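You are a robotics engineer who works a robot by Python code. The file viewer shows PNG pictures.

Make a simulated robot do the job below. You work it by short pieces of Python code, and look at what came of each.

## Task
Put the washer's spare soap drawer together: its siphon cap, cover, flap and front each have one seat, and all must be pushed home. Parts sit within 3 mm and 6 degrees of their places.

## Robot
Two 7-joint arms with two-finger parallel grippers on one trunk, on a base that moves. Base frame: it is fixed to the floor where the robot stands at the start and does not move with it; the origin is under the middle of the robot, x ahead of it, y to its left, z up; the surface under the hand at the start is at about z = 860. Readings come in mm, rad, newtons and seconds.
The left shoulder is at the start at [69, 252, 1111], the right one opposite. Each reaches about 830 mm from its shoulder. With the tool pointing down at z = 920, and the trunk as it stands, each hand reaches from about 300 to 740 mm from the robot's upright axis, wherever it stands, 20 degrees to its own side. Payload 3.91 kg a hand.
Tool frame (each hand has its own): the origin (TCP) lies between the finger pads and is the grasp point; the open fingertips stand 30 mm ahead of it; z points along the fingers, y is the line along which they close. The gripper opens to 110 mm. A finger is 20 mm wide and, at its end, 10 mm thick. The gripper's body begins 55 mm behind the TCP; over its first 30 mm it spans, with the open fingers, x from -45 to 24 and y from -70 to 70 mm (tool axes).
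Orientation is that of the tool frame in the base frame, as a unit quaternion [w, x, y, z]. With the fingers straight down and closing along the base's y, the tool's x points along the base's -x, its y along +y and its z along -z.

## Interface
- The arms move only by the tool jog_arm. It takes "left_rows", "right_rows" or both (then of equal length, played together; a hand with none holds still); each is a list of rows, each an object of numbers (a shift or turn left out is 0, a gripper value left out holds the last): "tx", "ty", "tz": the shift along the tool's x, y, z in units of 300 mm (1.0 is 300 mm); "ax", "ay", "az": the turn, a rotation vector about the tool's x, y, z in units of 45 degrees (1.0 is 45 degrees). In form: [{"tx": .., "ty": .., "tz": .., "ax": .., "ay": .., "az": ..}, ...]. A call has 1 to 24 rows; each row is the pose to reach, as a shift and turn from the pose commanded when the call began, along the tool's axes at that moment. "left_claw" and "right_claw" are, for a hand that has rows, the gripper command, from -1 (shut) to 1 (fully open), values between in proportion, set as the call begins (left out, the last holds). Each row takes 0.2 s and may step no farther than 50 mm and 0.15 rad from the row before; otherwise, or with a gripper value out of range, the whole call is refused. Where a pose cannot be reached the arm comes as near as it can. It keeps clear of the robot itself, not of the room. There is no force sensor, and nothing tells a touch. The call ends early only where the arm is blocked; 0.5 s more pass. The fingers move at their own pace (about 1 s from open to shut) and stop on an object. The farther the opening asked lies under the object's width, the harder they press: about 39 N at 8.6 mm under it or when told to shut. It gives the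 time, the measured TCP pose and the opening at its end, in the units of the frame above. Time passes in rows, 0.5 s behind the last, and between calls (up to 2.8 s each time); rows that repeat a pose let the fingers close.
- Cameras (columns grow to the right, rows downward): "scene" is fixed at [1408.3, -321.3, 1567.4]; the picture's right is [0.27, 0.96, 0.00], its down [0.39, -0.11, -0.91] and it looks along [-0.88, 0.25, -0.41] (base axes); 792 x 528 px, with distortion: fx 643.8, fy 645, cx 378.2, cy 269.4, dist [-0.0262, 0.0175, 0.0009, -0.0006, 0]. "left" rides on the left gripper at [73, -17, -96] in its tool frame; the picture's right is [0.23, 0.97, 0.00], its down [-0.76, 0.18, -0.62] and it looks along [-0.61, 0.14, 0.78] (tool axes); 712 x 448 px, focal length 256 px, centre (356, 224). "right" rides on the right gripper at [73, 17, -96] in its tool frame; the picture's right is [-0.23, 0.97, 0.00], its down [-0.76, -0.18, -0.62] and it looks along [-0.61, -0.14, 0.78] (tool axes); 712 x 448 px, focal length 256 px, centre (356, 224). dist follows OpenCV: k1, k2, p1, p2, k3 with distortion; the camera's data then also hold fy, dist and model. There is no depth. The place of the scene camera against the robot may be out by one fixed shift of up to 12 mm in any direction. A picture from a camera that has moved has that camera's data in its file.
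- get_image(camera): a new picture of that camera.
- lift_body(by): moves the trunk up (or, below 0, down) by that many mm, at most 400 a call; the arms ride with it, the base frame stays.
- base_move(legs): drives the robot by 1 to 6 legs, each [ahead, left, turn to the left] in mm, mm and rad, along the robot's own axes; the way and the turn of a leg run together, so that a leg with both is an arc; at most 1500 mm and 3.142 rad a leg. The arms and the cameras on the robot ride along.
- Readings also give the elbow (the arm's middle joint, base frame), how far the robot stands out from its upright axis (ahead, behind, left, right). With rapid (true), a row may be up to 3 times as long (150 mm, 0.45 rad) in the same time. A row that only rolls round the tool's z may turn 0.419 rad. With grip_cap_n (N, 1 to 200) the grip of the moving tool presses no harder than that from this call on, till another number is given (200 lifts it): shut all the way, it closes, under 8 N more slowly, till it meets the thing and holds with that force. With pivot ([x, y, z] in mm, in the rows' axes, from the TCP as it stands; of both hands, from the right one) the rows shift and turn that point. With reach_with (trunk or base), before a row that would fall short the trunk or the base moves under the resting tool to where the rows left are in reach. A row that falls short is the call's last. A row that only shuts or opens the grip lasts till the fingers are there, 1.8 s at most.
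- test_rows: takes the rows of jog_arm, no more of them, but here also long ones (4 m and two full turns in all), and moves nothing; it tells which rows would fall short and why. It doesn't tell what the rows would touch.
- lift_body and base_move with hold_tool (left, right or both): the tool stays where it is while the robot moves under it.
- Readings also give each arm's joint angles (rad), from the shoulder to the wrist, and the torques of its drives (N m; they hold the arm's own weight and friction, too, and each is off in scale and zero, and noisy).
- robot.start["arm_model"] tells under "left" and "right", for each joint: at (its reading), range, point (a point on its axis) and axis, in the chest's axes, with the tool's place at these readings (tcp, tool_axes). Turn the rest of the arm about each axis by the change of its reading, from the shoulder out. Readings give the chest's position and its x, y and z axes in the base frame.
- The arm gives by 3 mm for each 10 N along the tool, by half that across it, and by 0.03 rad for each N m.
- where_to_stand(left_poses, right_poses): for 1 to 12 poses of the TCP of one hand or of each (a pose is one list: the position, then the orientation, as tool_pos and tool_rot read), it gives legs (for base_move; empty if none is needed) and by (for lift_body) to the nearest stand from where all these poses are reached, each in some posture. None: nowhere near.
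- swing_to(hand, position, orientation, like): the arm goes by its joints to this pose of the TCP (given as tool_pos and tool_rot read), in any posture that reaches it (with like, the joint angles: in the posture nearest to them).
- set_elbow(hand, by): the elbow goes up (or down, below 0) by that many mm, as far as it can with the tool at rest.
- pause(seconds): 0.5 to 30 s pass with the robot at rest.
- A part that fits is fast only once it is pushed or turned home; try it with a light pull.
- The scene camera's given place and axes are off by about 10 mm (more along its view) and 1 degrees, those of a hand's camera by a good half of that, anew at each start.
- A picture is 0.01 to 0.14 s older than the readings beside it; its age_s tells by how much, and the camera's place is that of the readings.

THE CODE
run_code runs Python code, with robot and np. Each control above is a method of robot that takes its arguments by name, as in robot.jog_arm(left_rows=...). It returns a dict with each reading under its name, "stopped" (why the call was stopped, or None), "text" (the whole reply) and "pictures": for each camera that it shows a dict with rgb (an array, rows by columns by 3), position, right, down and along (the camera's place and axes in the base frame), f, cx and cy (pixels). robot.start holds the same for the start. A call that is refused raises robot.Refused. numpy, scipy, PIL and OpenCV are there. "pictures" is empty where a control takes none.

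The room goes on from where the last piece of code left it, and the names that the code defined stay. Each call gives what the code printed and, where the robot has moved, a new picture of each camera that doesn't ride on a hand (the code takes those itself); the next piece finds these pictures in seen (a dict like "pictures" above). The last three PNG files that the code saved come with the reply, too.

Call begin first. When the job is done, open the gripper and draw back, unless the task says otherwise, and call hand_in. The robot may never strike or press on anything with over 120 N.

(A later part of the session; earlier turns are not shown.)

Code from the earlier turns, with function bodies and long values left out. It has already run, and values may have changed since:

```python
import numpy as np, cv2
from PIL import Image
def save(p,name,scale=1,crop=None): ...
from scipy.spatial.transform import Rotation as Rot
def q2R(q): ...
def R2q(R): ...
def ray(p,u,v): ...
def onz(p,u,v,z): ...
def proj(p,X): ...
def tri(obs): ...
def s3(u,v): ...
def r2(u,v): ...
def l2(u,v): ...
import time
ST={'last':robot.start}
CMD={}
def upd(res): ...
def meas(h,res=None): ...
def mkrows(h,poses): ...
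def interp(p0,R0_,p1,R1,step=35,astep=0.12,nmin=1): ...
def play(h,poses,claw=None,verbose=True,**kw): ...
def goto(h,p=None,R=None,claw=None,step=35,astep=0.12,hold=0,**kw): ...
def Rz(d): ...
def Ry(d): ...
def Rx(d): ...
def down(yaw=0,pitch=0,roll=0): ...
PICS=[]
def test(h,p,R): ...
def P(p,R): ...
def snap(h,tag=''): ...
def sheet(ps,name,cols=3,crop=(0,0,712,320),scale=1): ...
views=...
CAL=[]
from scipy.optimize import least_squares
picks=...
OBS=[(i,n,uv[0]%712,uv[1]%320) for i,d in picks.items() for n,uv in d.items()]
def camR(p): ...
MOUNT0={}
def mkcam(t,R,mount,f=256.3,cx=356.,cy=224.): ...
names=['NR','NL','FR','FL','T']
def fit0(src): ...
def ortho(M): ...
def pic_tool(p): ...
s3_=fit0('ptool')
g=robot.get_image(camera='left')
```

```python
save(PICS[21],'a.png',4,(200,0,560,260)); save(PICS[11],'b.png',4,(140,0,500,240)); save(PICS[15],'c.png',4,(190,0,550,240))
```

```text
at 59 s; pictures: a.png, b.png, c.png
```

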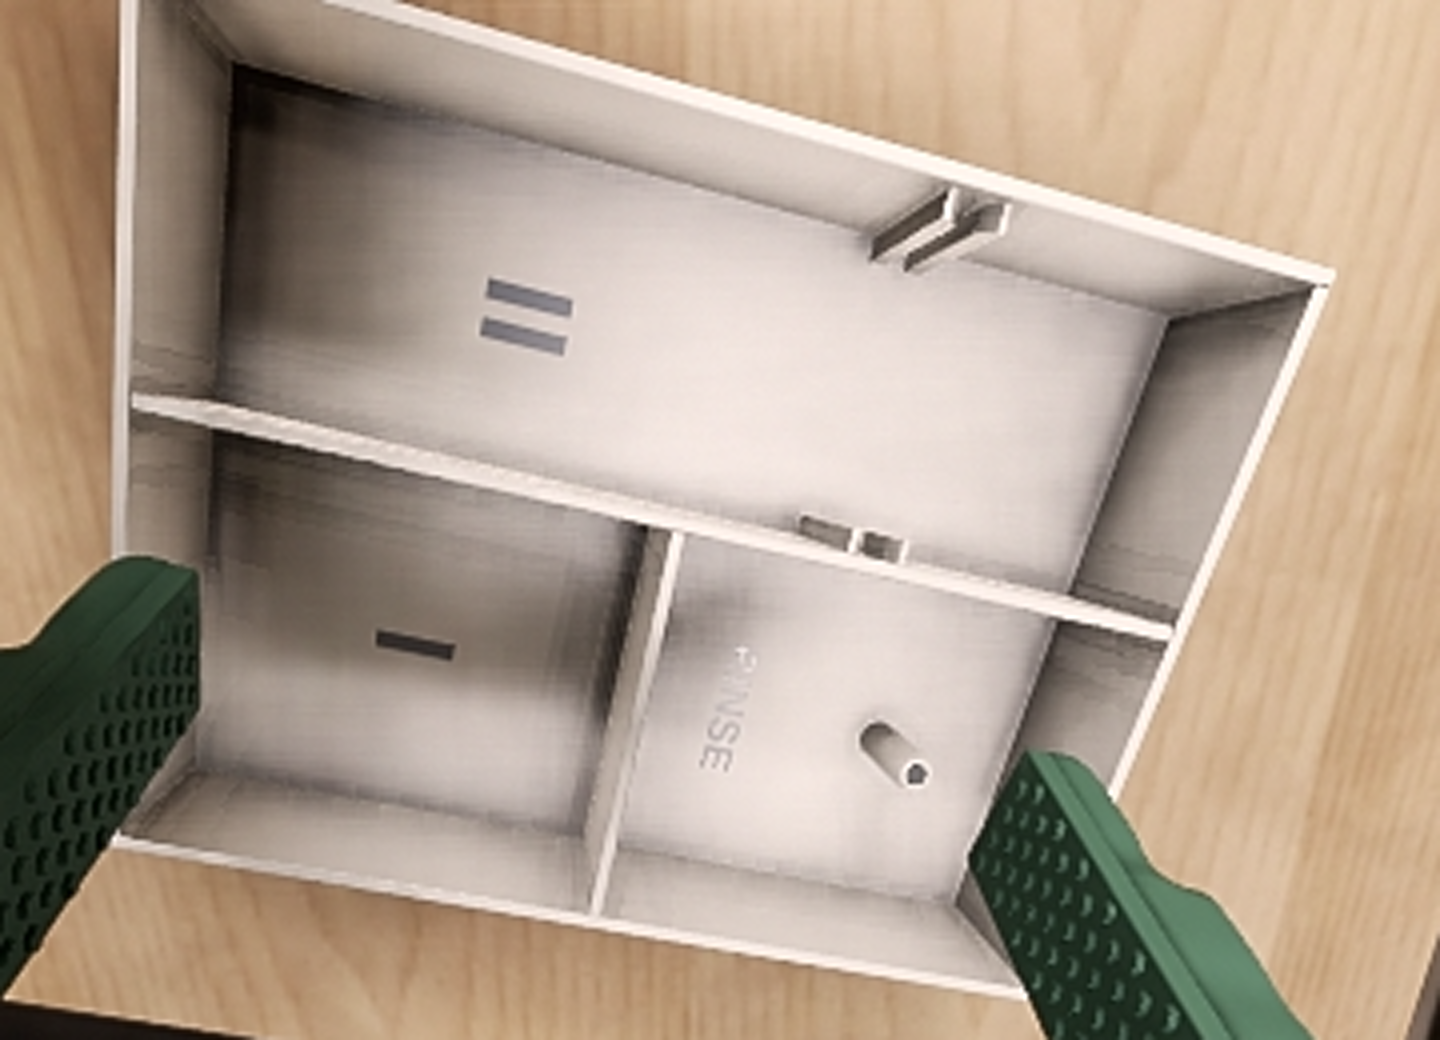

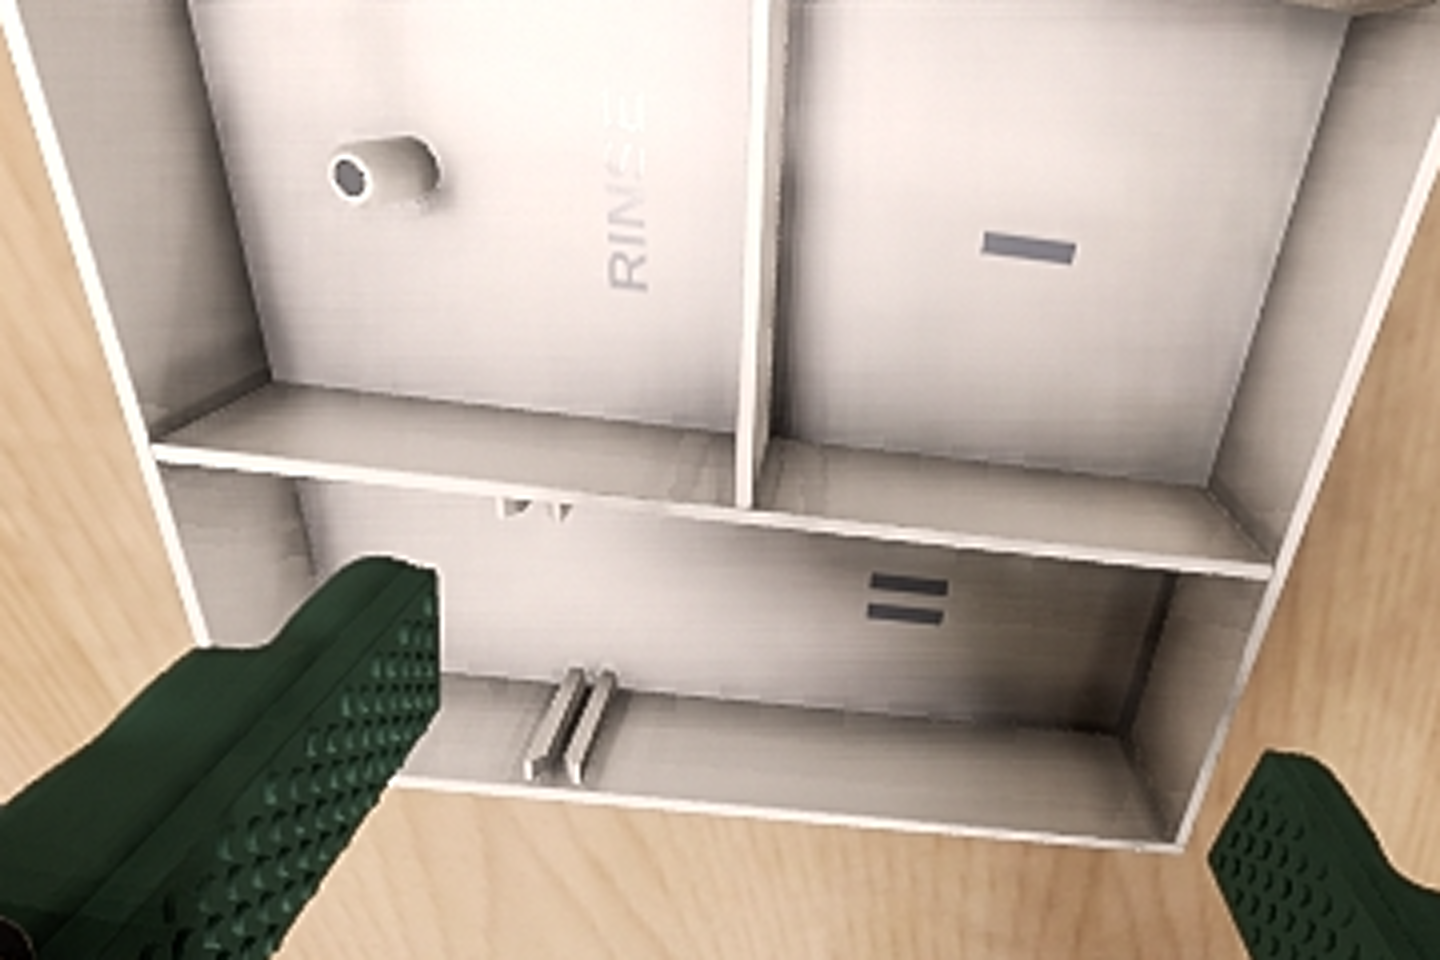

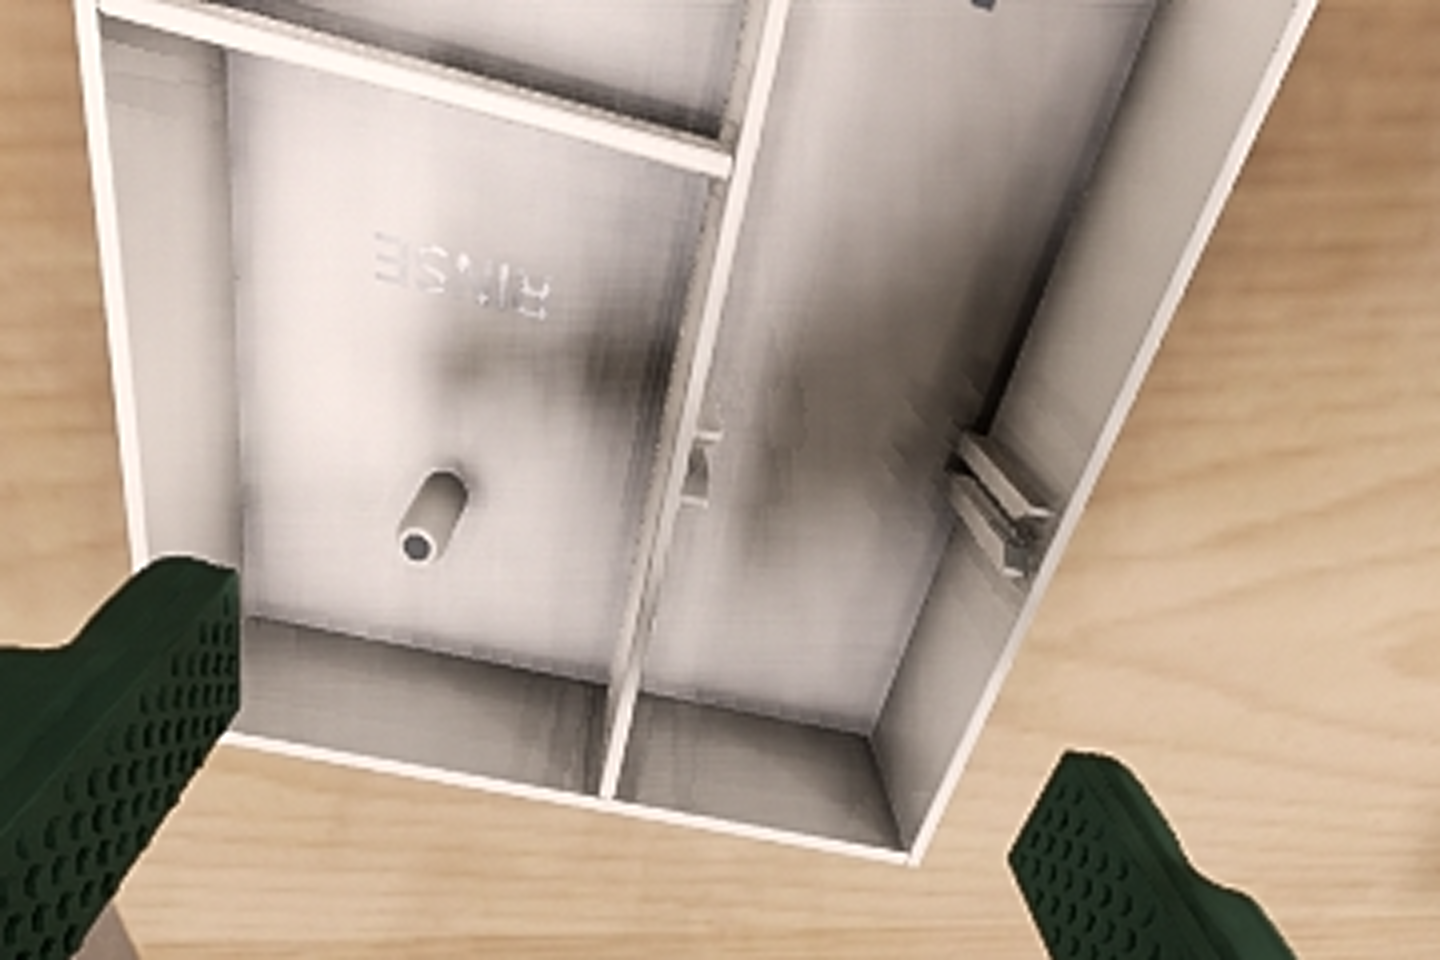

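```python
from scipy.ndimage import map_coordinates, gaussian_filter
from scipy.sparse import lil_matrix
def gripmask(p):
    if 'mask' in p: return p['mask']
    im=p['rgb'].astype(int); r,g,b=im[...,0],im[...,1],im[...,2]
    m=((g>r+8)&(g>b+3)&(g<190))|(im.max(2)<45)
    m=cv2.morphologyEx(m.astype(np.uint8),cv2.MORPH_OPEN,np.ones((3,3),np.uint8))
    H,W=m.shape; yy,xx=np.mgrid[:H,:W]
    if p['cam']=='left': m[yy>236+(xx-110)*0.135]=1
    elif p['cam']=='right': m[yy>268+(602-xx)*0.135]=1
    else: m[:]=0
    m=cv2.dilate(m,np.ones((9,9),np.uint8))>0
    p['mask']=m; return m
def chan(p,w=(0,0.3,0.7)):
    return p['rgb'].astype(float)@np.array(w)
def findedge(img,mask,uv,n,tg,pol,rng=3.,thr=8):
    # uv Nx2, n normal (towards the bright side if pol=1); returns offsets, ok
    s=np.arange(-rng-1,rng+1.01,0.25)
    prof=0
    for k in (-1.5,-0.5,0.5,1.5):
        P_=uv[:,None,:]+s[None,:,None]*n[:,None,:]+k*tg[:,None,:]
        prof=prof+map_coordinates(img,[P_[...,1],P_[...,0]],order=1,mode='nearest')/4
    g=(prof[:,4:]-prof[:,:-4]); ss=s[2:-2]
    g=np.abs(g) if pol==0 else g*pol
    g=gaussian_filter(g,(0,1.2))
    j=np.argmax(g[:,1:-1],1)+1; ii=np.arange(len(j))
    a,b,c=g[ii,j-1],g[ii,j],g[ii,j+1]
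    off=ss[j]+0.25*np.clip(0.5*(a-c)/np.where(np.abs(a-2*b+c)>1e-9,a-2*b+c,-1e-9),-1,1)
    H,W=img.shape
    ok=(b>thr)&(b>=a)&(b>=c)&(uv[:,0]>4)&(uv[:,0]<W-5)&(uv[:,1]>4)&(uv[:,1]<H-5)
    ok&=~mask[np.clip(uv[:,1].astype(int),0,H-1),np.clip(uv[:,0].astype(int),0,W-1)]
    return off,ok
DK=['L','W','t','tn','dv','du','D','tu','tv','tw']
DP=dict(L=220.,W=158.,t=3.,tn=3.,dv=88.,du=110.,D=52.,tu=180.,tv=45.,tw=-19.)
def drawer_edges(d):
    L,W,t,tn,dv,du,D=[d[k] for k in ['L','W','t','tn','dv','du','D']]
    a,b=dv-t/2,dv+t/2; c,e=du-t/2,du+t/2; E=[]
    def add(p,q,br,pol=1,n=8): E.append((np.array(p,float),np.array(q,float),np.array(br,float),pol,n))
    add((0,0,0),(0,W,0),(1,0,0),n=14);add((L,0,0),(L,W,0),(-1,0,0),n=14);add((0,0,0),(L,0,0),(0,1,0),n=18);add((0,W,0),(L,W,0),(0,-1,0),n=18)
    for (u0,u1,v0,v1) in [(tn,c,t,a),(e,L-t,t,a),(tn,L-t,b,W-t)]:
        nn=int((u1-u0)/12)
        add((u0,v0,0),(u0,v1,0),(-1,0,0),n=7);add((u1,v0,0),(u1,v1,0),(1,0,0),n=7);add((u0,v0,0),(u1,v0,0),(0,-1,0),n=8 if u1-u0<150 else 16);add((u0,v1,0),(u1,v1,0),(0,1,0),n=8 if u1-u0<150 else 16)
        add((u0,v0,-D),(u0,v1,-D),(1,0,0),n=6);add((u1,v0,-D),(u1,v1,-D),(-1,0,0),n=6);add((u0,v0,-D),(u1,v0,-D),(0,1,0),n=6);add((u0,v1,-D),(u1,v1,-D),(0,-1,0),n=6)
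    return E
def samples(E):
    X=[];T=[];B=[]
    for p,q,br,pol,n in E:
        s=(np.arange(n)+0.7)/(n+0.4)
        X.append(p+(q-p)*s[:,None]); T.append(np.tile((q-p)/np.linalg.norm(q-p),(n,1))); B.append(np.tile(br,(n,1)))
    return np.vstack(X),np.vstack(T),np.vstack(B)
def dpose(x):  # x,y,z,yaw(deg)
    return np.array(x[:3]),Rz(x[3])
def d2w(pose,X): return np.atleast_2d(X)@pose[1].T+pose[0]
def w2d(pose,X): return (np.atleast_2d(X)-pose[0])@pose[1]
def visible_floor(d,X,c):
    # floor points seen through own compartment's mouth
    s=(0-X[:,2])/(c[2]-X[:,2]); Y=X+(c-X)*s[:,None]
    L,W,t,tn,dv,du=[d[k] for k in ['L','W','t','tn','dv','du']]
    def comp(Z,m):
        r=np.full(len(Z),-1)
        for i,(u0,u1,v0,v1) in enumerate([(tn,du-t/2,t,dv-t/2),(du+t/2,L-t,t,dv-t/2),(tn,L-t,dv+t/2,W-t)]):
            r[(Z[:,0]>u0+m)&(Z[:,0]<u1-m)&(Z[:,1]>v0+m)&(Z[:,1]<v1-m)]=i
        return r
    return (X[:,2]>-1)|((comp(X,-0.2)==comp(Y,4))&(comp(Y,4)>=0))
def measure_drawer(p,cam,pose,d,rng=3.,mask=None,floor=True):
    X,T,B=samples(drawer_edges(d)); Xw=d2w(pose,X)
    uv=proj(cam,Xw); tg=proj(cam,d2w(pose,X+T))-uv; tg/=np.linalg.norm(tg,axis=1)[:,None]
    n=np.stack([-tg[:,1],tg[:,0]],1); sg=np.sign(((proj(cam,d2w(pose,X+B))-uv)*n).sum(1)); n*=sg[:,None]
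    off,ok=findedge(chan(p),gripmask(p) if mask is None else mask,uv,n,tg,1,rng,thr=12)
    ok&=visible_floor(d,X,w2d(pose,cam['position'])[0])&((Xw-cam['position'])@cam['along']>30)
    if not floor: ok&=X[:,2]>-1
    idx=np.where(ok)[0]
    return idx,uv[idx]+n[idx]*off[idx,None],n[idx]
def blob(p,uv,r=4):
    g=chan(p,(.33,.33,.33)); u,v=uv
    for _ in range(3):
        yy,xx=np.mgrid[int(round(v))-r:int(round(v))+r+1,int(round(u))-r:int(round(u))+r+1]
        if yy.min()<0: return None
        w=g[yy,xx]; inside=((xx-u)**2+(yy-v)**2)<=r*r
        lo=w[inside].min(); hi=np.percentile(w[inside],85); ww=np.clip((lo+0.6*(hi-lo))-w,0,None)*inside
        u,v=(ww*xx).sum()/ww.sum(),(ww*yy).sum()/ww.sum()
    return np.array([u,v])
TUBE={i:blob(PICS[i],(u,v),4 if i not in(16,) else 3) for i,n,u,v in OBS if n=='T'}
def pert(T,x): return (T[0]+x[:3],Rot.from_rotvec(x[3:6]).as_matrix()@T[1])
def mnt(h,x): return (MOUNT0[h][0]+x[:3],MOUNT0[h][1]@Rot.from_rotvec(x[3:6]).as_matrix())
def avgpose(p):
    return ((p['tool'][0]+p['ptool'][0])/2, ortho(p['tool'][1]+p['ptool'][1]))
def bundle(ps,x0,iters=(5,3,2,1.5),sp=1.0,sr=0.15,freef=False):
    x=x0.copy()
    for rng in iters:
        d=dict(zip(DK,x[10:20])); m=mnt('left',x[:6]); M=[]
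        for k,p in enumerate(ps):
            cam=mkcam(*pert(avgpose(p),x[21+6*k:27+6*k]),m,f=256.3+x[20]); M.append(measure_drawer(p,cam,dpose(x[6:10]),d,rng))
        def f(x):
            d=dict(zip(DK,x[10:20])); m=mnt('left',x[:6]); pose=dpose(x[6:10]); Xw=d2w(pose,samples(drawer_edges(d))[0]); out=[]
            for k,p in enumerate(ps):
                e=x[21+6*k:27+6*k]; cam=mkcam(*pert(avgpose(p),e),m,f=256.3+x[20]); idx,uv,n=M[k]
                r=((proj(cam,Xw[idx])-uv)*n).sum(1)/0.3
                r=np.sign(r)*np.sqrt(np.log1p(r*r))*0.5
                out+= [r,e[:3]/sp,np.degrees(e[3:])/sr]
                if TUBE.get(p['id']) is not None: out.append((proj(cam,d2w(pose,[d['tu'],d['tv'],d['tw']]))[0]-TUBE[p['id']])/0.3)
            out+=[x[:3]/5,np.degrees(x[3:6])/0.6,[x[20]/(3 if freef else 0.001)]]
            return np.concatenate(out)
        s=least_squares(f,x,x_scale='jac',max_nfev=25); x=s.x
        print(rng,'cost',s.cost,'n',sum(len(m[0]) for m in M))
    return x,M
X=s3_.x[6:].reshape(-1,3); yaw=np.degrees(np.arctan2(*(X[2]+X[3]-X[0]-X[1])[[1,0]]))
x0=np.r_[s3_.x[:6],X[0][:2],916.5,yaw,[DP[k] for k in DK],0,np.zeros(6*len(CAL))]
pose=dpose(x0[6:10]); print(w2d(pose,X))
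cam=mkcam(*avgpose(PICS[21]),mnt('left',x0[:6]))
for uv in [(200+683/4,535/4),(200+1170/4,632/4),(200+135/4,402/4),(200+597/4,912/4)]: print(w2d(pose,onz(cam,*uv,916.5)))
cam2=mkcam(*avgpose(PICS[15]),mnt('left',x0[:6]))
print(w2d(pose,tri([(cam,200+1168/4,320/4),(cam2,190+872/4,737/4)])[0]))
```

```text
[[  0.     0.     1.08]
 [  0.01 158.22   0.86]
 [221.37  -1.5   -1.89]
 [220.28 159.72   0.16]
 [180.42  45.82 -18.2 ]]
[[109.24  88.96   0.  ]]
[[217.38  91.35   0.  ]]
[[ 2.89 90.74  0.  ]]
[[108.88   3.44   0.  ]]
[[211.23 154.1  -38.5 ]]
at 59 s; pictures: none, as the robot has not moved
```

```python
def online(cam,u,v,P0,D):
    o,d=ray(cam,u,v); A=np.stack([d,-np.array(D,float)],1); s=np.linalg.lstsq(A,P0-o,rcond=None)[0]
    return s[1],np.linalg.norm(A@s-(P0-o))
print(online(cam,200+1168/4,320/4,d2w(pose,[217,156,0])[0],(0,0,1)),online(cam2,190+872/4,737/4,d2w(pose,[217,156,0])[0],(0,0,1)),online(cam,200+233/4,63/4,d2w(pose,[3,156,0])[0],(0,0,1)))
def overlay(p,cam,segs,scale=3,crop=(110,0,600,300),col=(255,0,0),pts=None):
    im=cv2.resize(np.ascontiguousarray(p['rgb'][crop[1]:crop[3],crop[0]:crop[2]]),None,fx=scale,fy=scale,interpolation=cv2.INTER_CUBIC)
    def T(uv): return ((uv-np.array(crop[:2])+0.5)*scale-0.5)
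    for a,b in segs:
        if min((np.array(a)-cam['position'])@cam['along'],(np.array(b)-cam['position'])@cam['along'])<10: continue
        A,B=T(proj(cam,[a,b])); cv2.line(im,tuple((A*16).astype(int)),tuple((B*16).astype(int)),col,1,cv2.LINE_AA,4)
    if pts is not None:
        for q in T(np.array(pts)): cv2.circle(im,tuple((q*16).astype(int)),24,(0,160,255),-1,cv2.LINE_AA,4)
    return im
def dsegs(pose,d): return [tuple(d2w(pose,[e[0],e[1]])) for e in drawer_edges(d)]
DP.update(L=220,W=159,dv=90.8,du=109,D=50,tu=180.4,tv=45.8,tw=-18.2)
Image.fromarray(overlay(PICS[21],cam,dsegs(pose,DP))).save('a.png')
```

```text
(np.float64(-49.41737531299913), np.float64(0.3970195157482468)) (np.float64(-47.92283929925125), np.float64(1.7534826570401272)) (np.float64(-48.14636756739767), np.float64(0.5406959517340314))
at 59 s; pictures: a.png
```

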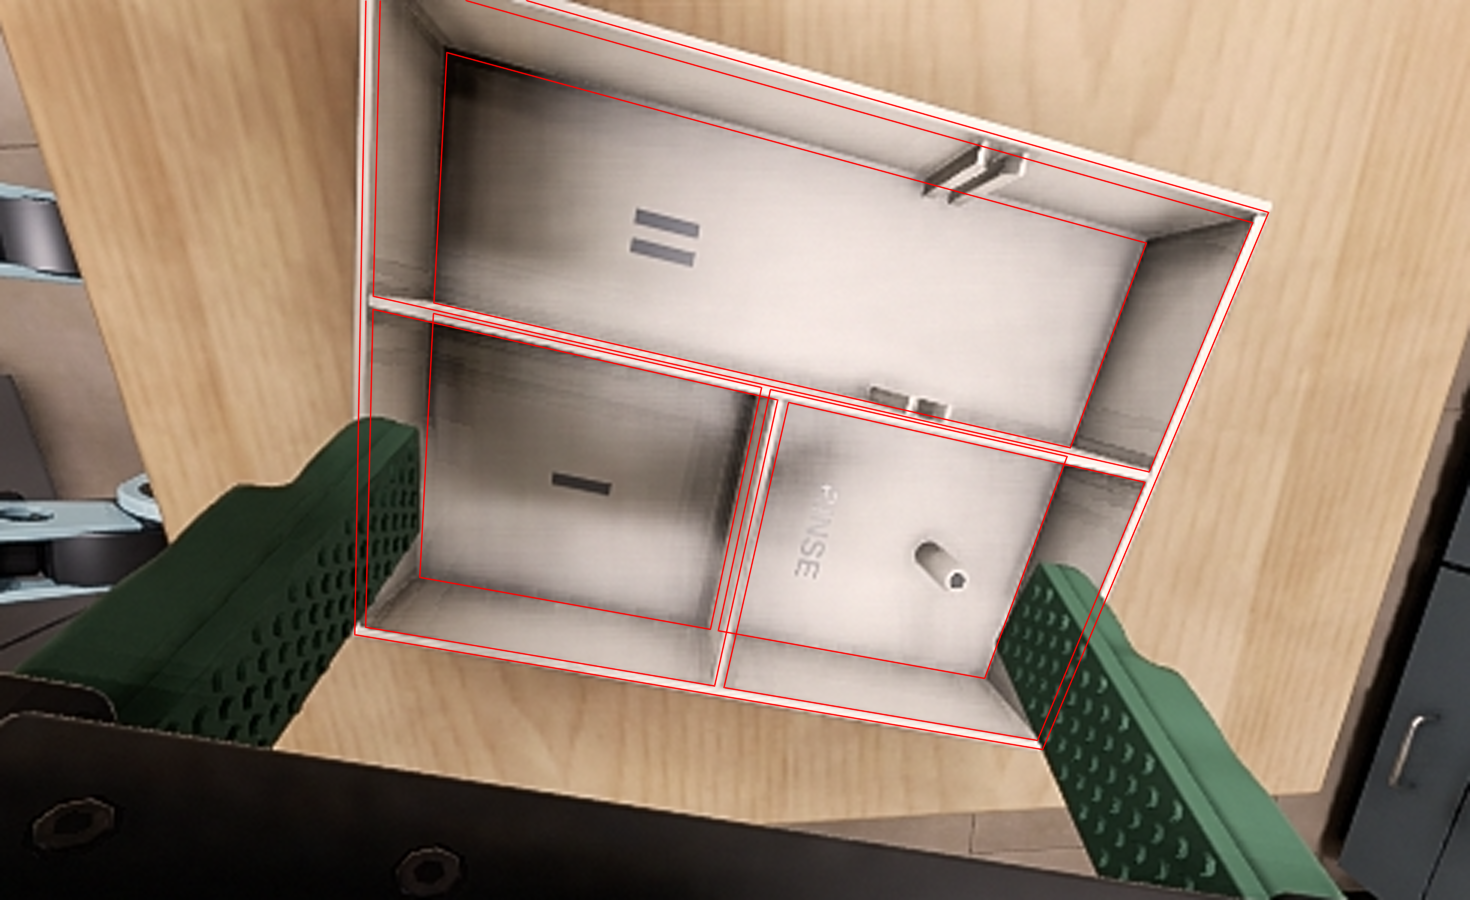

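```python
DP['D']=49
x0=np.r_[s3_.x[:6],X[0][:2],916.5,yaw,[DP[k] for k in DK],0,np.zeros(6*len(CAL))]
t0=time.time()
xb,M=bundle(CAL,x0,iters=(3.5,3,2,1.5))
print(time.time()-t0)
def report(x,ps):
    print('mount',x[:3],np.degrees(x[3:6]),'f',x[20]); print('pose',x[6:10]); print({k:round(v,2) for k,v in zip(DK,x[10:20])})
    A=[]
    for k,p in enumerate(ps):
        T=pert(avgpose(p),x[21+6*k:27+6*k]); row=[]
        for src in ('tool','ptool','cmd'): row+=list(T[0]-p[src][0])+list(np.degrees(Rot.from_matrix(T[1]@p[src][1].T).as_rotvec()))
        A.append(row); print(p['id'],np.array(row))
    print('std',np.std(A,0)); print('mean',np.mean(A,0))
report(xb,CAL)
ims=[]
for k in (0,4,10,13):
    cam=mkcam(*pert(avgpose(CAL[k]),xb[21+6*k:27+6*k]),mnt('left',xb[:6]))
    ims.append(overlay(CAL[k],cam,dsegs(dpose(xb[6:10]),dict(zip(DK,xb[10:20]))),2,pts=M[k][1]))
Image.fromarray(np.vstack([np.hstack(ims[:2]),np.hstack(ims[2:])])).save('a.png')
```

```text
3.5 cost 125.24720011991694 n 2077
3 cost 120.02919703388142 n 2182
2 cost 106.02706898667952 n 2175
1.5 cost 97.76793954499658 n 2163
24.061798334121704
mount [-5.25  1.74 -0.98] [0.19 0.1  0.06] f -3.4994564539538954e-07
pose [ 449.78 -285.41  916.25  -18.33]
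{'L': np.float64(220.18), 'W': np.float64(160.03), 't': np.float64(2.81), 'tn': np.float64(2.75), 'dv': np.float64(90.51), 'du': np.float64(108.43), 'D': np.float64(51.3), 'tu': np.float64(180.14), 'tv': np.float64(45.98), 'tw': np.float64(-18.38)}
11 [ 1.05 -1.32 -0.5   0.   -0.08 -0.08 -0.77 -1.26 -0.48 -0.04 -0.05 -0.05  0.65 -0.02 -0.    0.17  0.3  -0.24]
12 [ 0.3  -0.08 -0.17 -0.   -0.09  0.01  0.1   1.41 -0.88  0.1   0.    0.05 -0.2  -0.08  0.53 -0.14 -0.01 -0.11]
13 [ 1.12 -0.58 -0.22 -0.05 -0.12  0.06 -0.83  0.77  0.29  0.   -0.04 -0.03 -1.08 -0.98  0.28  0.19 -0.05 -0.17]
14 [ 0.66 -0.53  1.01 -0.03 -0.04  0.01 -0.24  0.61 -0.3   0.03 -0.05 -0.07 -1.84  0.67  0.31  0.2  -0.08 -0.1 ]
15 [ 0.84 -0.59  0.63 -0.02 -0.1   0.01 -0.68  0.54 -1.61  0.06  0.03  0.07 -0.36 -2.09 -1.67  0.23 -0.02 -0.11]
16 [-0.03 -0.8   0.19 -0.01 -0.02  0.03 -0.18  0.93 -0.19  0.02 -0.06  0.05  2.07  1.2   1.49  0.22 -0.06 -0.08]
17 [ 0.83 -0.46  0.73  0.04 -0.02 -0.   -0.7   0.77 -0.27 -0.08  0.03  0.04 -0.77 -0.66 -0.07  0.1   0.13 -0.17]
18 [-0.71 -0.35  0.7   0.05 -0.1   0.06  0.43  1.65  1.32  0.06 -0.04 -0.05  0.49 -0.15  1.5   0.17  0.09  0.05]
19 [-0.3  -1.13  0.54  0.05 -0.01 -0.08  0.58  1.   -0.72  0.03 -0.05  0.02  1.1  -0.53  0.44  0.11  0.31 -0.05]
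20 [ 0.24 -1.15 -0.36  0.03 -0.03  0.04  0.    1.07  0.26  0.04 -0.01 -0.13  0.64 -0.95  2.04  0.19 -0.11 -0.08]
21 [ 0.92 -0.56 -0.    0.04  0.04 -0.   -1.1   0.52 -0.13  0.03 -0.01 -0.01  0.02 -0.46  1.5   0.2   0.04  0.1 ]
22 [-0.3  -1.11  0.97  0.13  0.05  0.11 -0.31  0.33 -0.08 -0.09 -0.06 -0.01 -0.1  -1.31  0.37  0.18  0.04 -0.01]
23 [-0.07 -1.15  0.36  0.03 -0.03 -0.04 -0.08  0.61  0.09  0.08  0.07 -0.02 -0.17 -0.95  0.36  0.29  0.34 -0.11]
24 [-0.83 -1.39 -0.12  0.06  0.06  0.02  0.35  1.37  0.43  0.08 -0.1  -0.02 -0.03 -0.59 -0.42  0.28  0.11 -0.11]
25 [ 0.16  0.25 -0.93 -0.   -0.05 -0.04 -0.45  0.64 -0.54 -0.03  0.03  0.05 -0.04 -0.85 -1.33  0.35  0.01 -0.1 ]
std [0.61 0.46 0.56 0.04 0.05 0.05 0.48 0.64 0.64 0.06 0.04 0.05 0.89 0.76 0.99 0.11 0.14 0.08]
mean [ 0.26 -0.73  0.19  0.02 -0.04  0.01 -0.26  0.73 -0.19  0.02 -0.02 -0.01  0.03 -0.52  0.36  0.18  0.07 -0.09]
at 59 s; pictures: a.png
```

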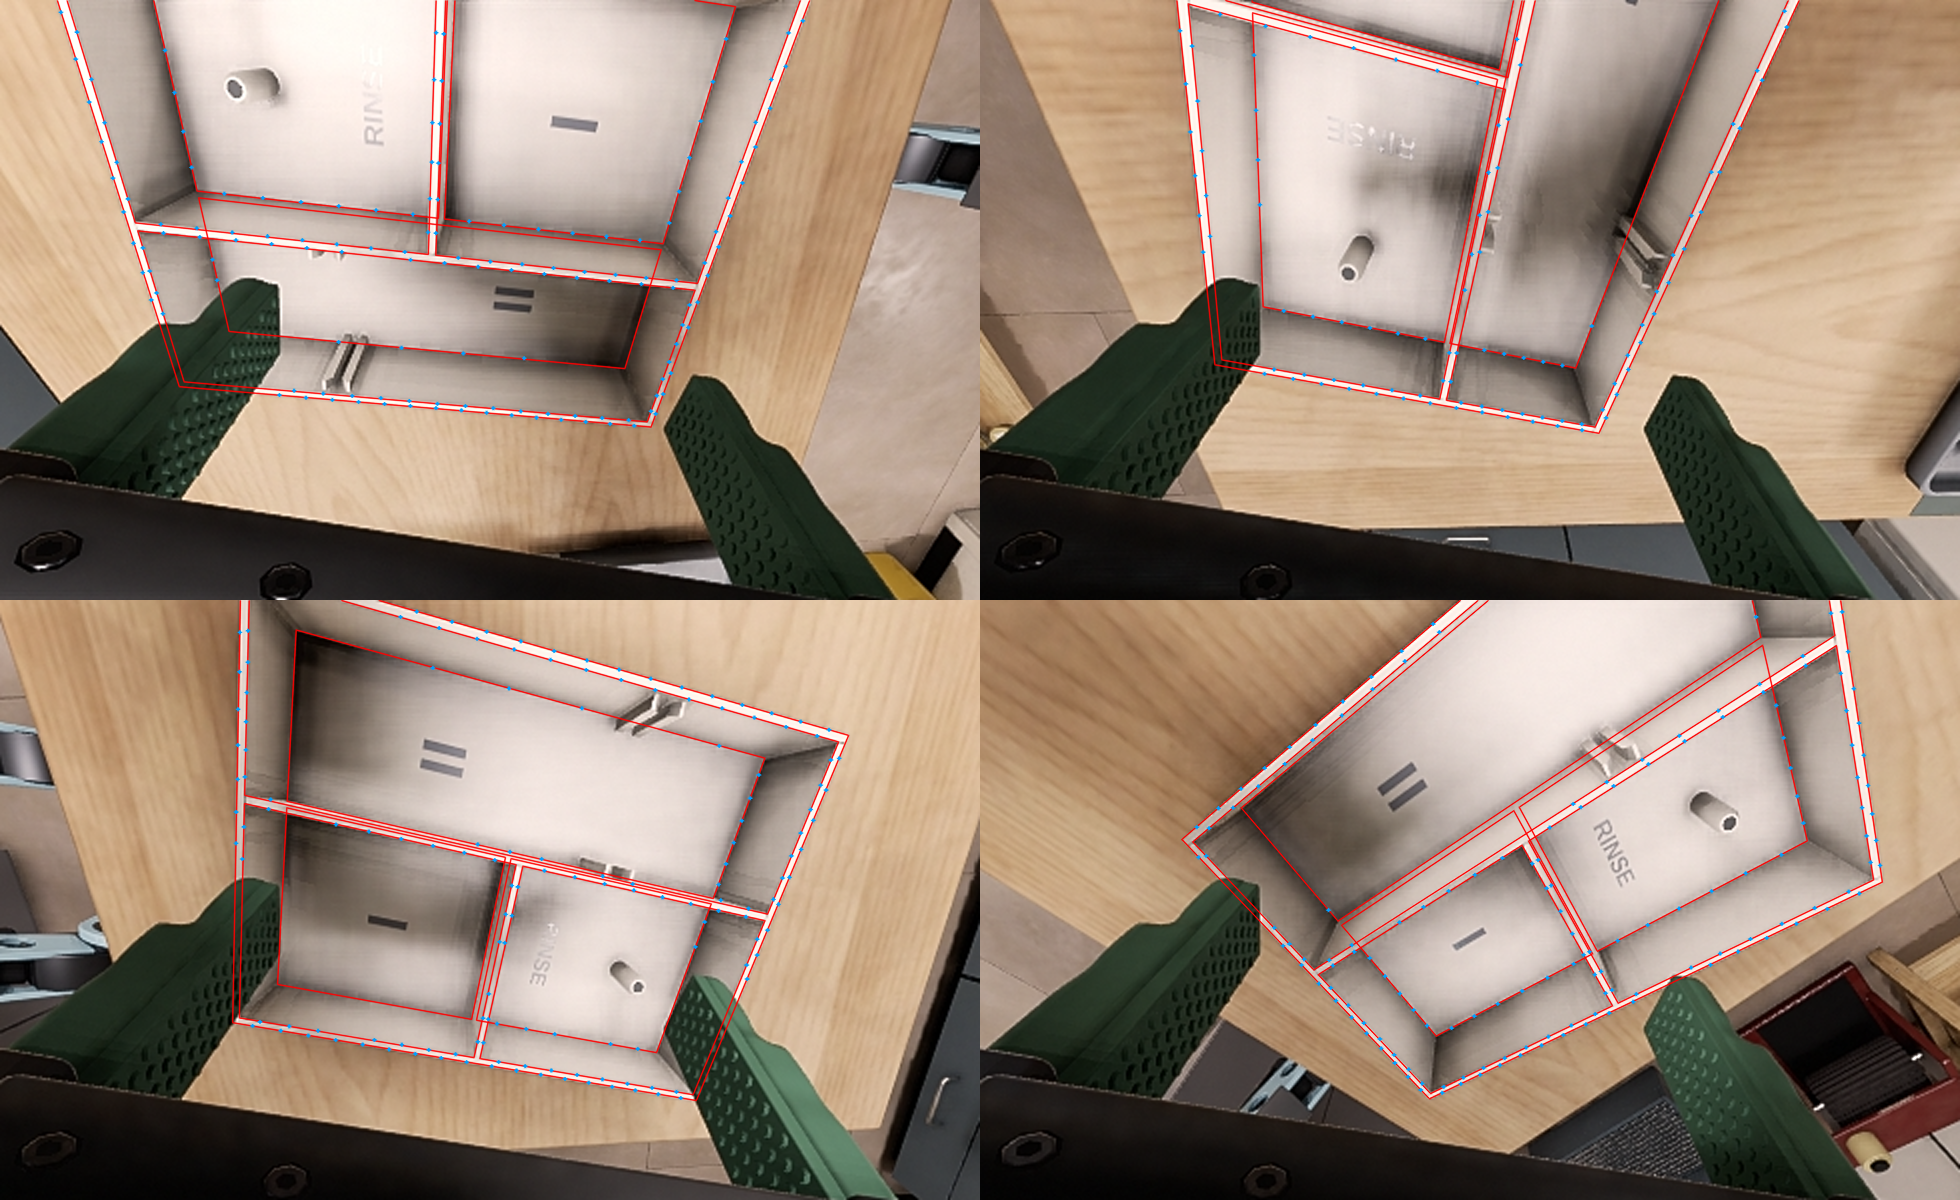

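```python
MOUNT={'left':mnt('left',xb[:6])}
DP=dict(zip(DK,[float(v) for v in xb[10:20]])); DPOSE=dpose(xb[6:10])
for k,p in enumerate(CAL): p['fit']=pert(avgpose(p),xb[21+6*k:27+6*k])
def C(p): return mkcam(*(p['fit'] if 'fit' in p else avgpose(p)),MOUNT[p['cam']])
tc=mkcam(np.zeros(3),np.eye(3),MOUNT['left'])
segs=[]
for s in (-1,1):
    y=s*54.95
    segs+=[((-10,y,30),(10,y,30)),((10,y,30),(10,y,-30)),((-10,y,30),(-10,y,-30)),((10,y,30),(10,y+s*10,30))]
Image.fromarray(overlay(PICS[15],tc,segs,3,(100,100,600,320))).save('a.png')
def rectify(p,pose,O,A,B,ra,rb,res=0.1,cam=None):
    # picture of the plane O + a*A + b*B (in frame pose), a to the right, b upward
    a=np.arange(ra[0],ra[1],res); b=np.arange(rb[1],rb[0],-res); aa,bb=np.meshgrid(a,b)
    Xd=np.array(O,float)+aa[...,None]*np.array(A,float)+bb[...,None]*np.array(B,float)
    uv=proj(cam or C(p),d2w(pose,Xd.reshape(-1,3))).reshape(*aa.shape,2).astype(np.float32)
    im=cv2.remap(p['rgb'],uv[...,0],uv[...,1],cv2.INTER_CUBIC)
    st=5 if res<=0.15 else 10
    for t in range(int(np.ceil(ra[0]/st))*st,int(ra[1])+1,st):
        x=int(round((t-ra[0])/res)); cv2.line(im,(x,0),(x,10),(255,0,0),1); cv2.line(im,(x,im.shape[0]-10),(x,im.shape[0]),(255,0,0),1)
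        if t%(2*st)==0: cv2.putText(im,str(t),(x-12,24),0,0.45,(255,0,0),1)
        for s in range(int(np.ceil(rb[0]/st))*st,int(rb[1])+1,st): cv2.circle(im,(x,int(round((rb[1]-s)/res))),1,(255,0,0),-1)
    for t in range(int(np.ceil(rb[0]/st))*st,int(rb[1])+1,st):
        y=int(round((rb[1]-t)/res)); cv2.line(im,(0,y),(10,y),(255,0,0),1)
        if t%(2*st)==0: cv2.putText(im,str(t),(12,y+4),0,0.45,(255,0,0),1)
    cv2.putText(im,'#%d'%p['id'],(im.shape[1]-50,im.shape[0]-15),0,0.5,(0,0,255),1)
    return im
ims=[rectify(PICS[i],DPOSE,(0,DP['W']-2.6-5,0),(1,0,0),(0,0,1),(140,180),(-58,5)) for i in (11,12,21,13)]
ims2=[rectify(PICS[i],DPOSE,(0,DP['dv']+1.3+5,0),(1,0,0),(0,0,1),(140,180),(-58,5)) for i in (19,20,22,23)]
Image.fromarray(np.vstack([np.hstack(ims),np.hstack(ims2)])).save('b.png')
```

```text
at 59 s; pictures: a.png, b.png
```

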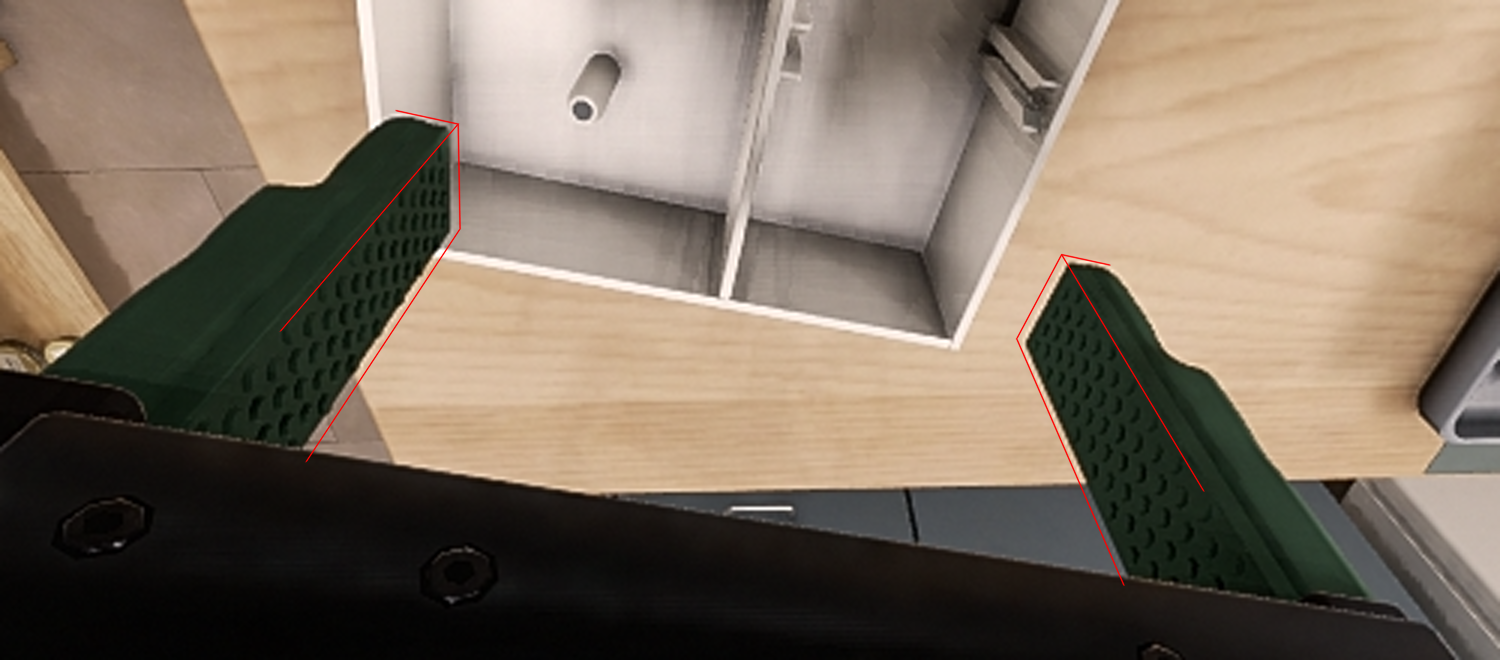

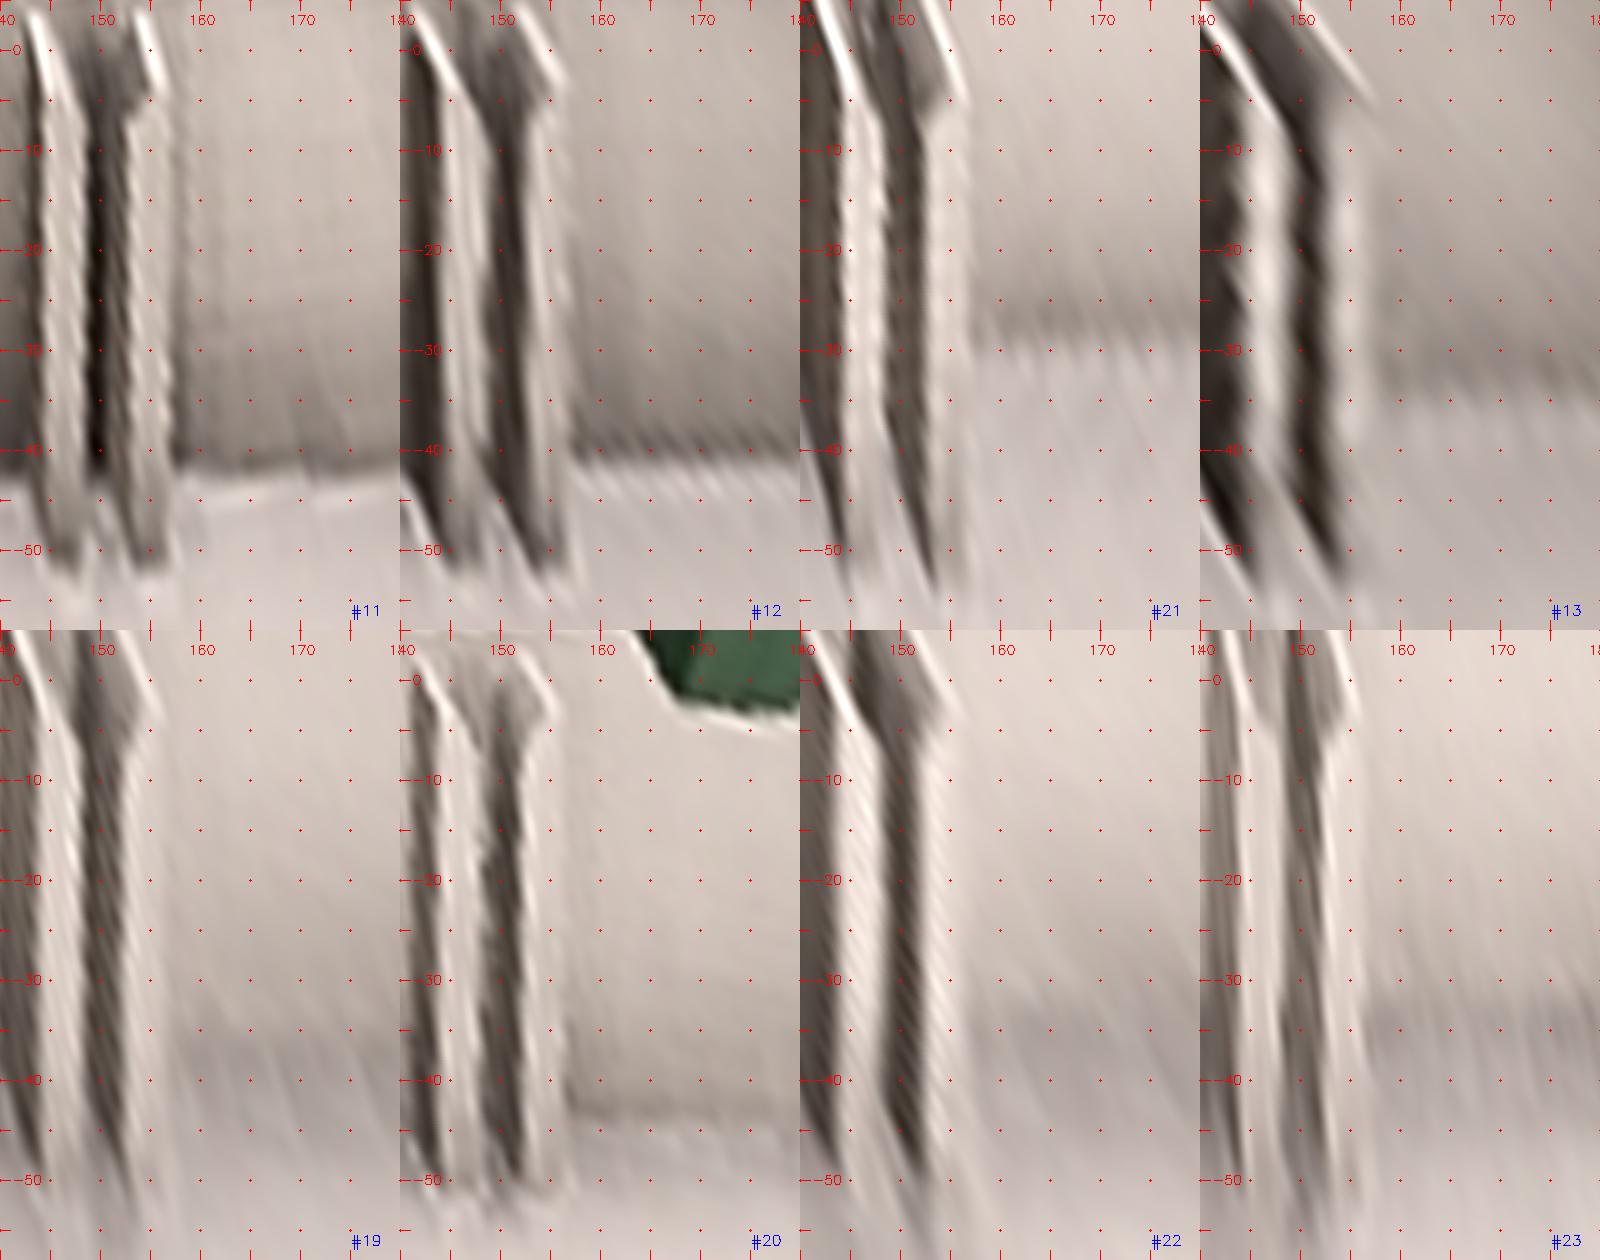

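```python
views=[([600,-60,1040],down(-100)),([640,140,1010],down(-100)),([660,190,1010],down(-100,-15)),([620,110,1020],down(-45)),([590,110,1010],down(-10)),([660,110,1020],down(-10)),
       ([650,60,1030],down(60)),([640,20,1020],down(80)),([570,210,990],down(60)),([560,230,980],down(10)),([490,200,990],down(0)),([540,220,980],down(-70)),([560,230,990],down(-130))]
TR=[]
goto('left',[560,-200,1050],down(-110))
for p_,R_ in views:
    t=test('left',p_,R_)
    if 'every' not in t: print('skip',p_,t); continue
    res=goto('left',p_,R_,hold=3)
    if res['stopped']: break
    TR.append(snap('left','tray'))
for p in TR: p['ptool']=pic_tool(p)
_snap=snap
def snap(h,tag=''):
    p=_snap(h,tag)
    if h!='scene': p['ptool']=pic_tool(p)
    return p
sheet(TR,'tray.png')
```

```text
left at [ 560.3 -199.2 1049.4] err [ 0.3  0.8 -0.6] rot err deg [-0.04  0.25 -0.11] grip 109.9
left at [ 597.4  -59.8 1039.8] err [-2.6  0.2 -0.2] rot err deg [0.18 0.15 0.02] grip 109.9
left at [ 641.3  139.9 1010.8] err [ 1.3 -0.1  0.8] rot err deg [0.18 0.15 0.02] grip 109.9
left at [ 658.7  190.9 1011.8] err [-1.3  0.9  1.8] rot err deg [ 0.09  0.22 -0.09] grip 109.9
left at [ 619.4  110.6 1019.9] err [-0.6  0.6 -0.1] rot err deg [-0.15 -0.06 -0.03] grip 109.9
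left at [ 587.8  109.2 1009. ] err [-2.2 -0.8 -1. ] rot err deg [0.13 0.22 0.13] grip 109.9
left at [ 657.2  110.9 1020.9] err [-2.8  0.9  0.9] rot err deg [0.13 0.22 0.02] grip 109.9
left at [ 649.8   61.3 1030.6] err [-0.2  1.3  0.6] rot err deg [ 0.08  0.31 -0.25] grip 109.9
left at [ 640.    18.8 1020.4] err [ 0.  -1.2  0.4] rot err deg [ 0.19  0.31 -0.3 ] grip 109.9
left at [571.6 211.7 990.2] err [1.6 1.7 0.2] rot err deg [0.08 0.31 0.16] grip 109.9
left at [561.3 230.  980.3] err [1.3 0.  0.3] rot err deg [ 0.23  0.02 -0.02] grip 109.9
left at [489.5 202.  990.4] err [-0.5  2.   0.4] rot err deg [ 0.23 -0.11  0.11] grip 109.9
left at [540.1 220.2 979.8] err [ 0.1  0.2 -0.2] rot err deg [0.38 0.15 0.11] grip 109.9
left at [560.5 230.3 990.3] err [0.5 0.3 0.3] rot err deg [ 0.21  0.1  -0.2 ] grip 109.9
at 88 s; pictures: scene
```

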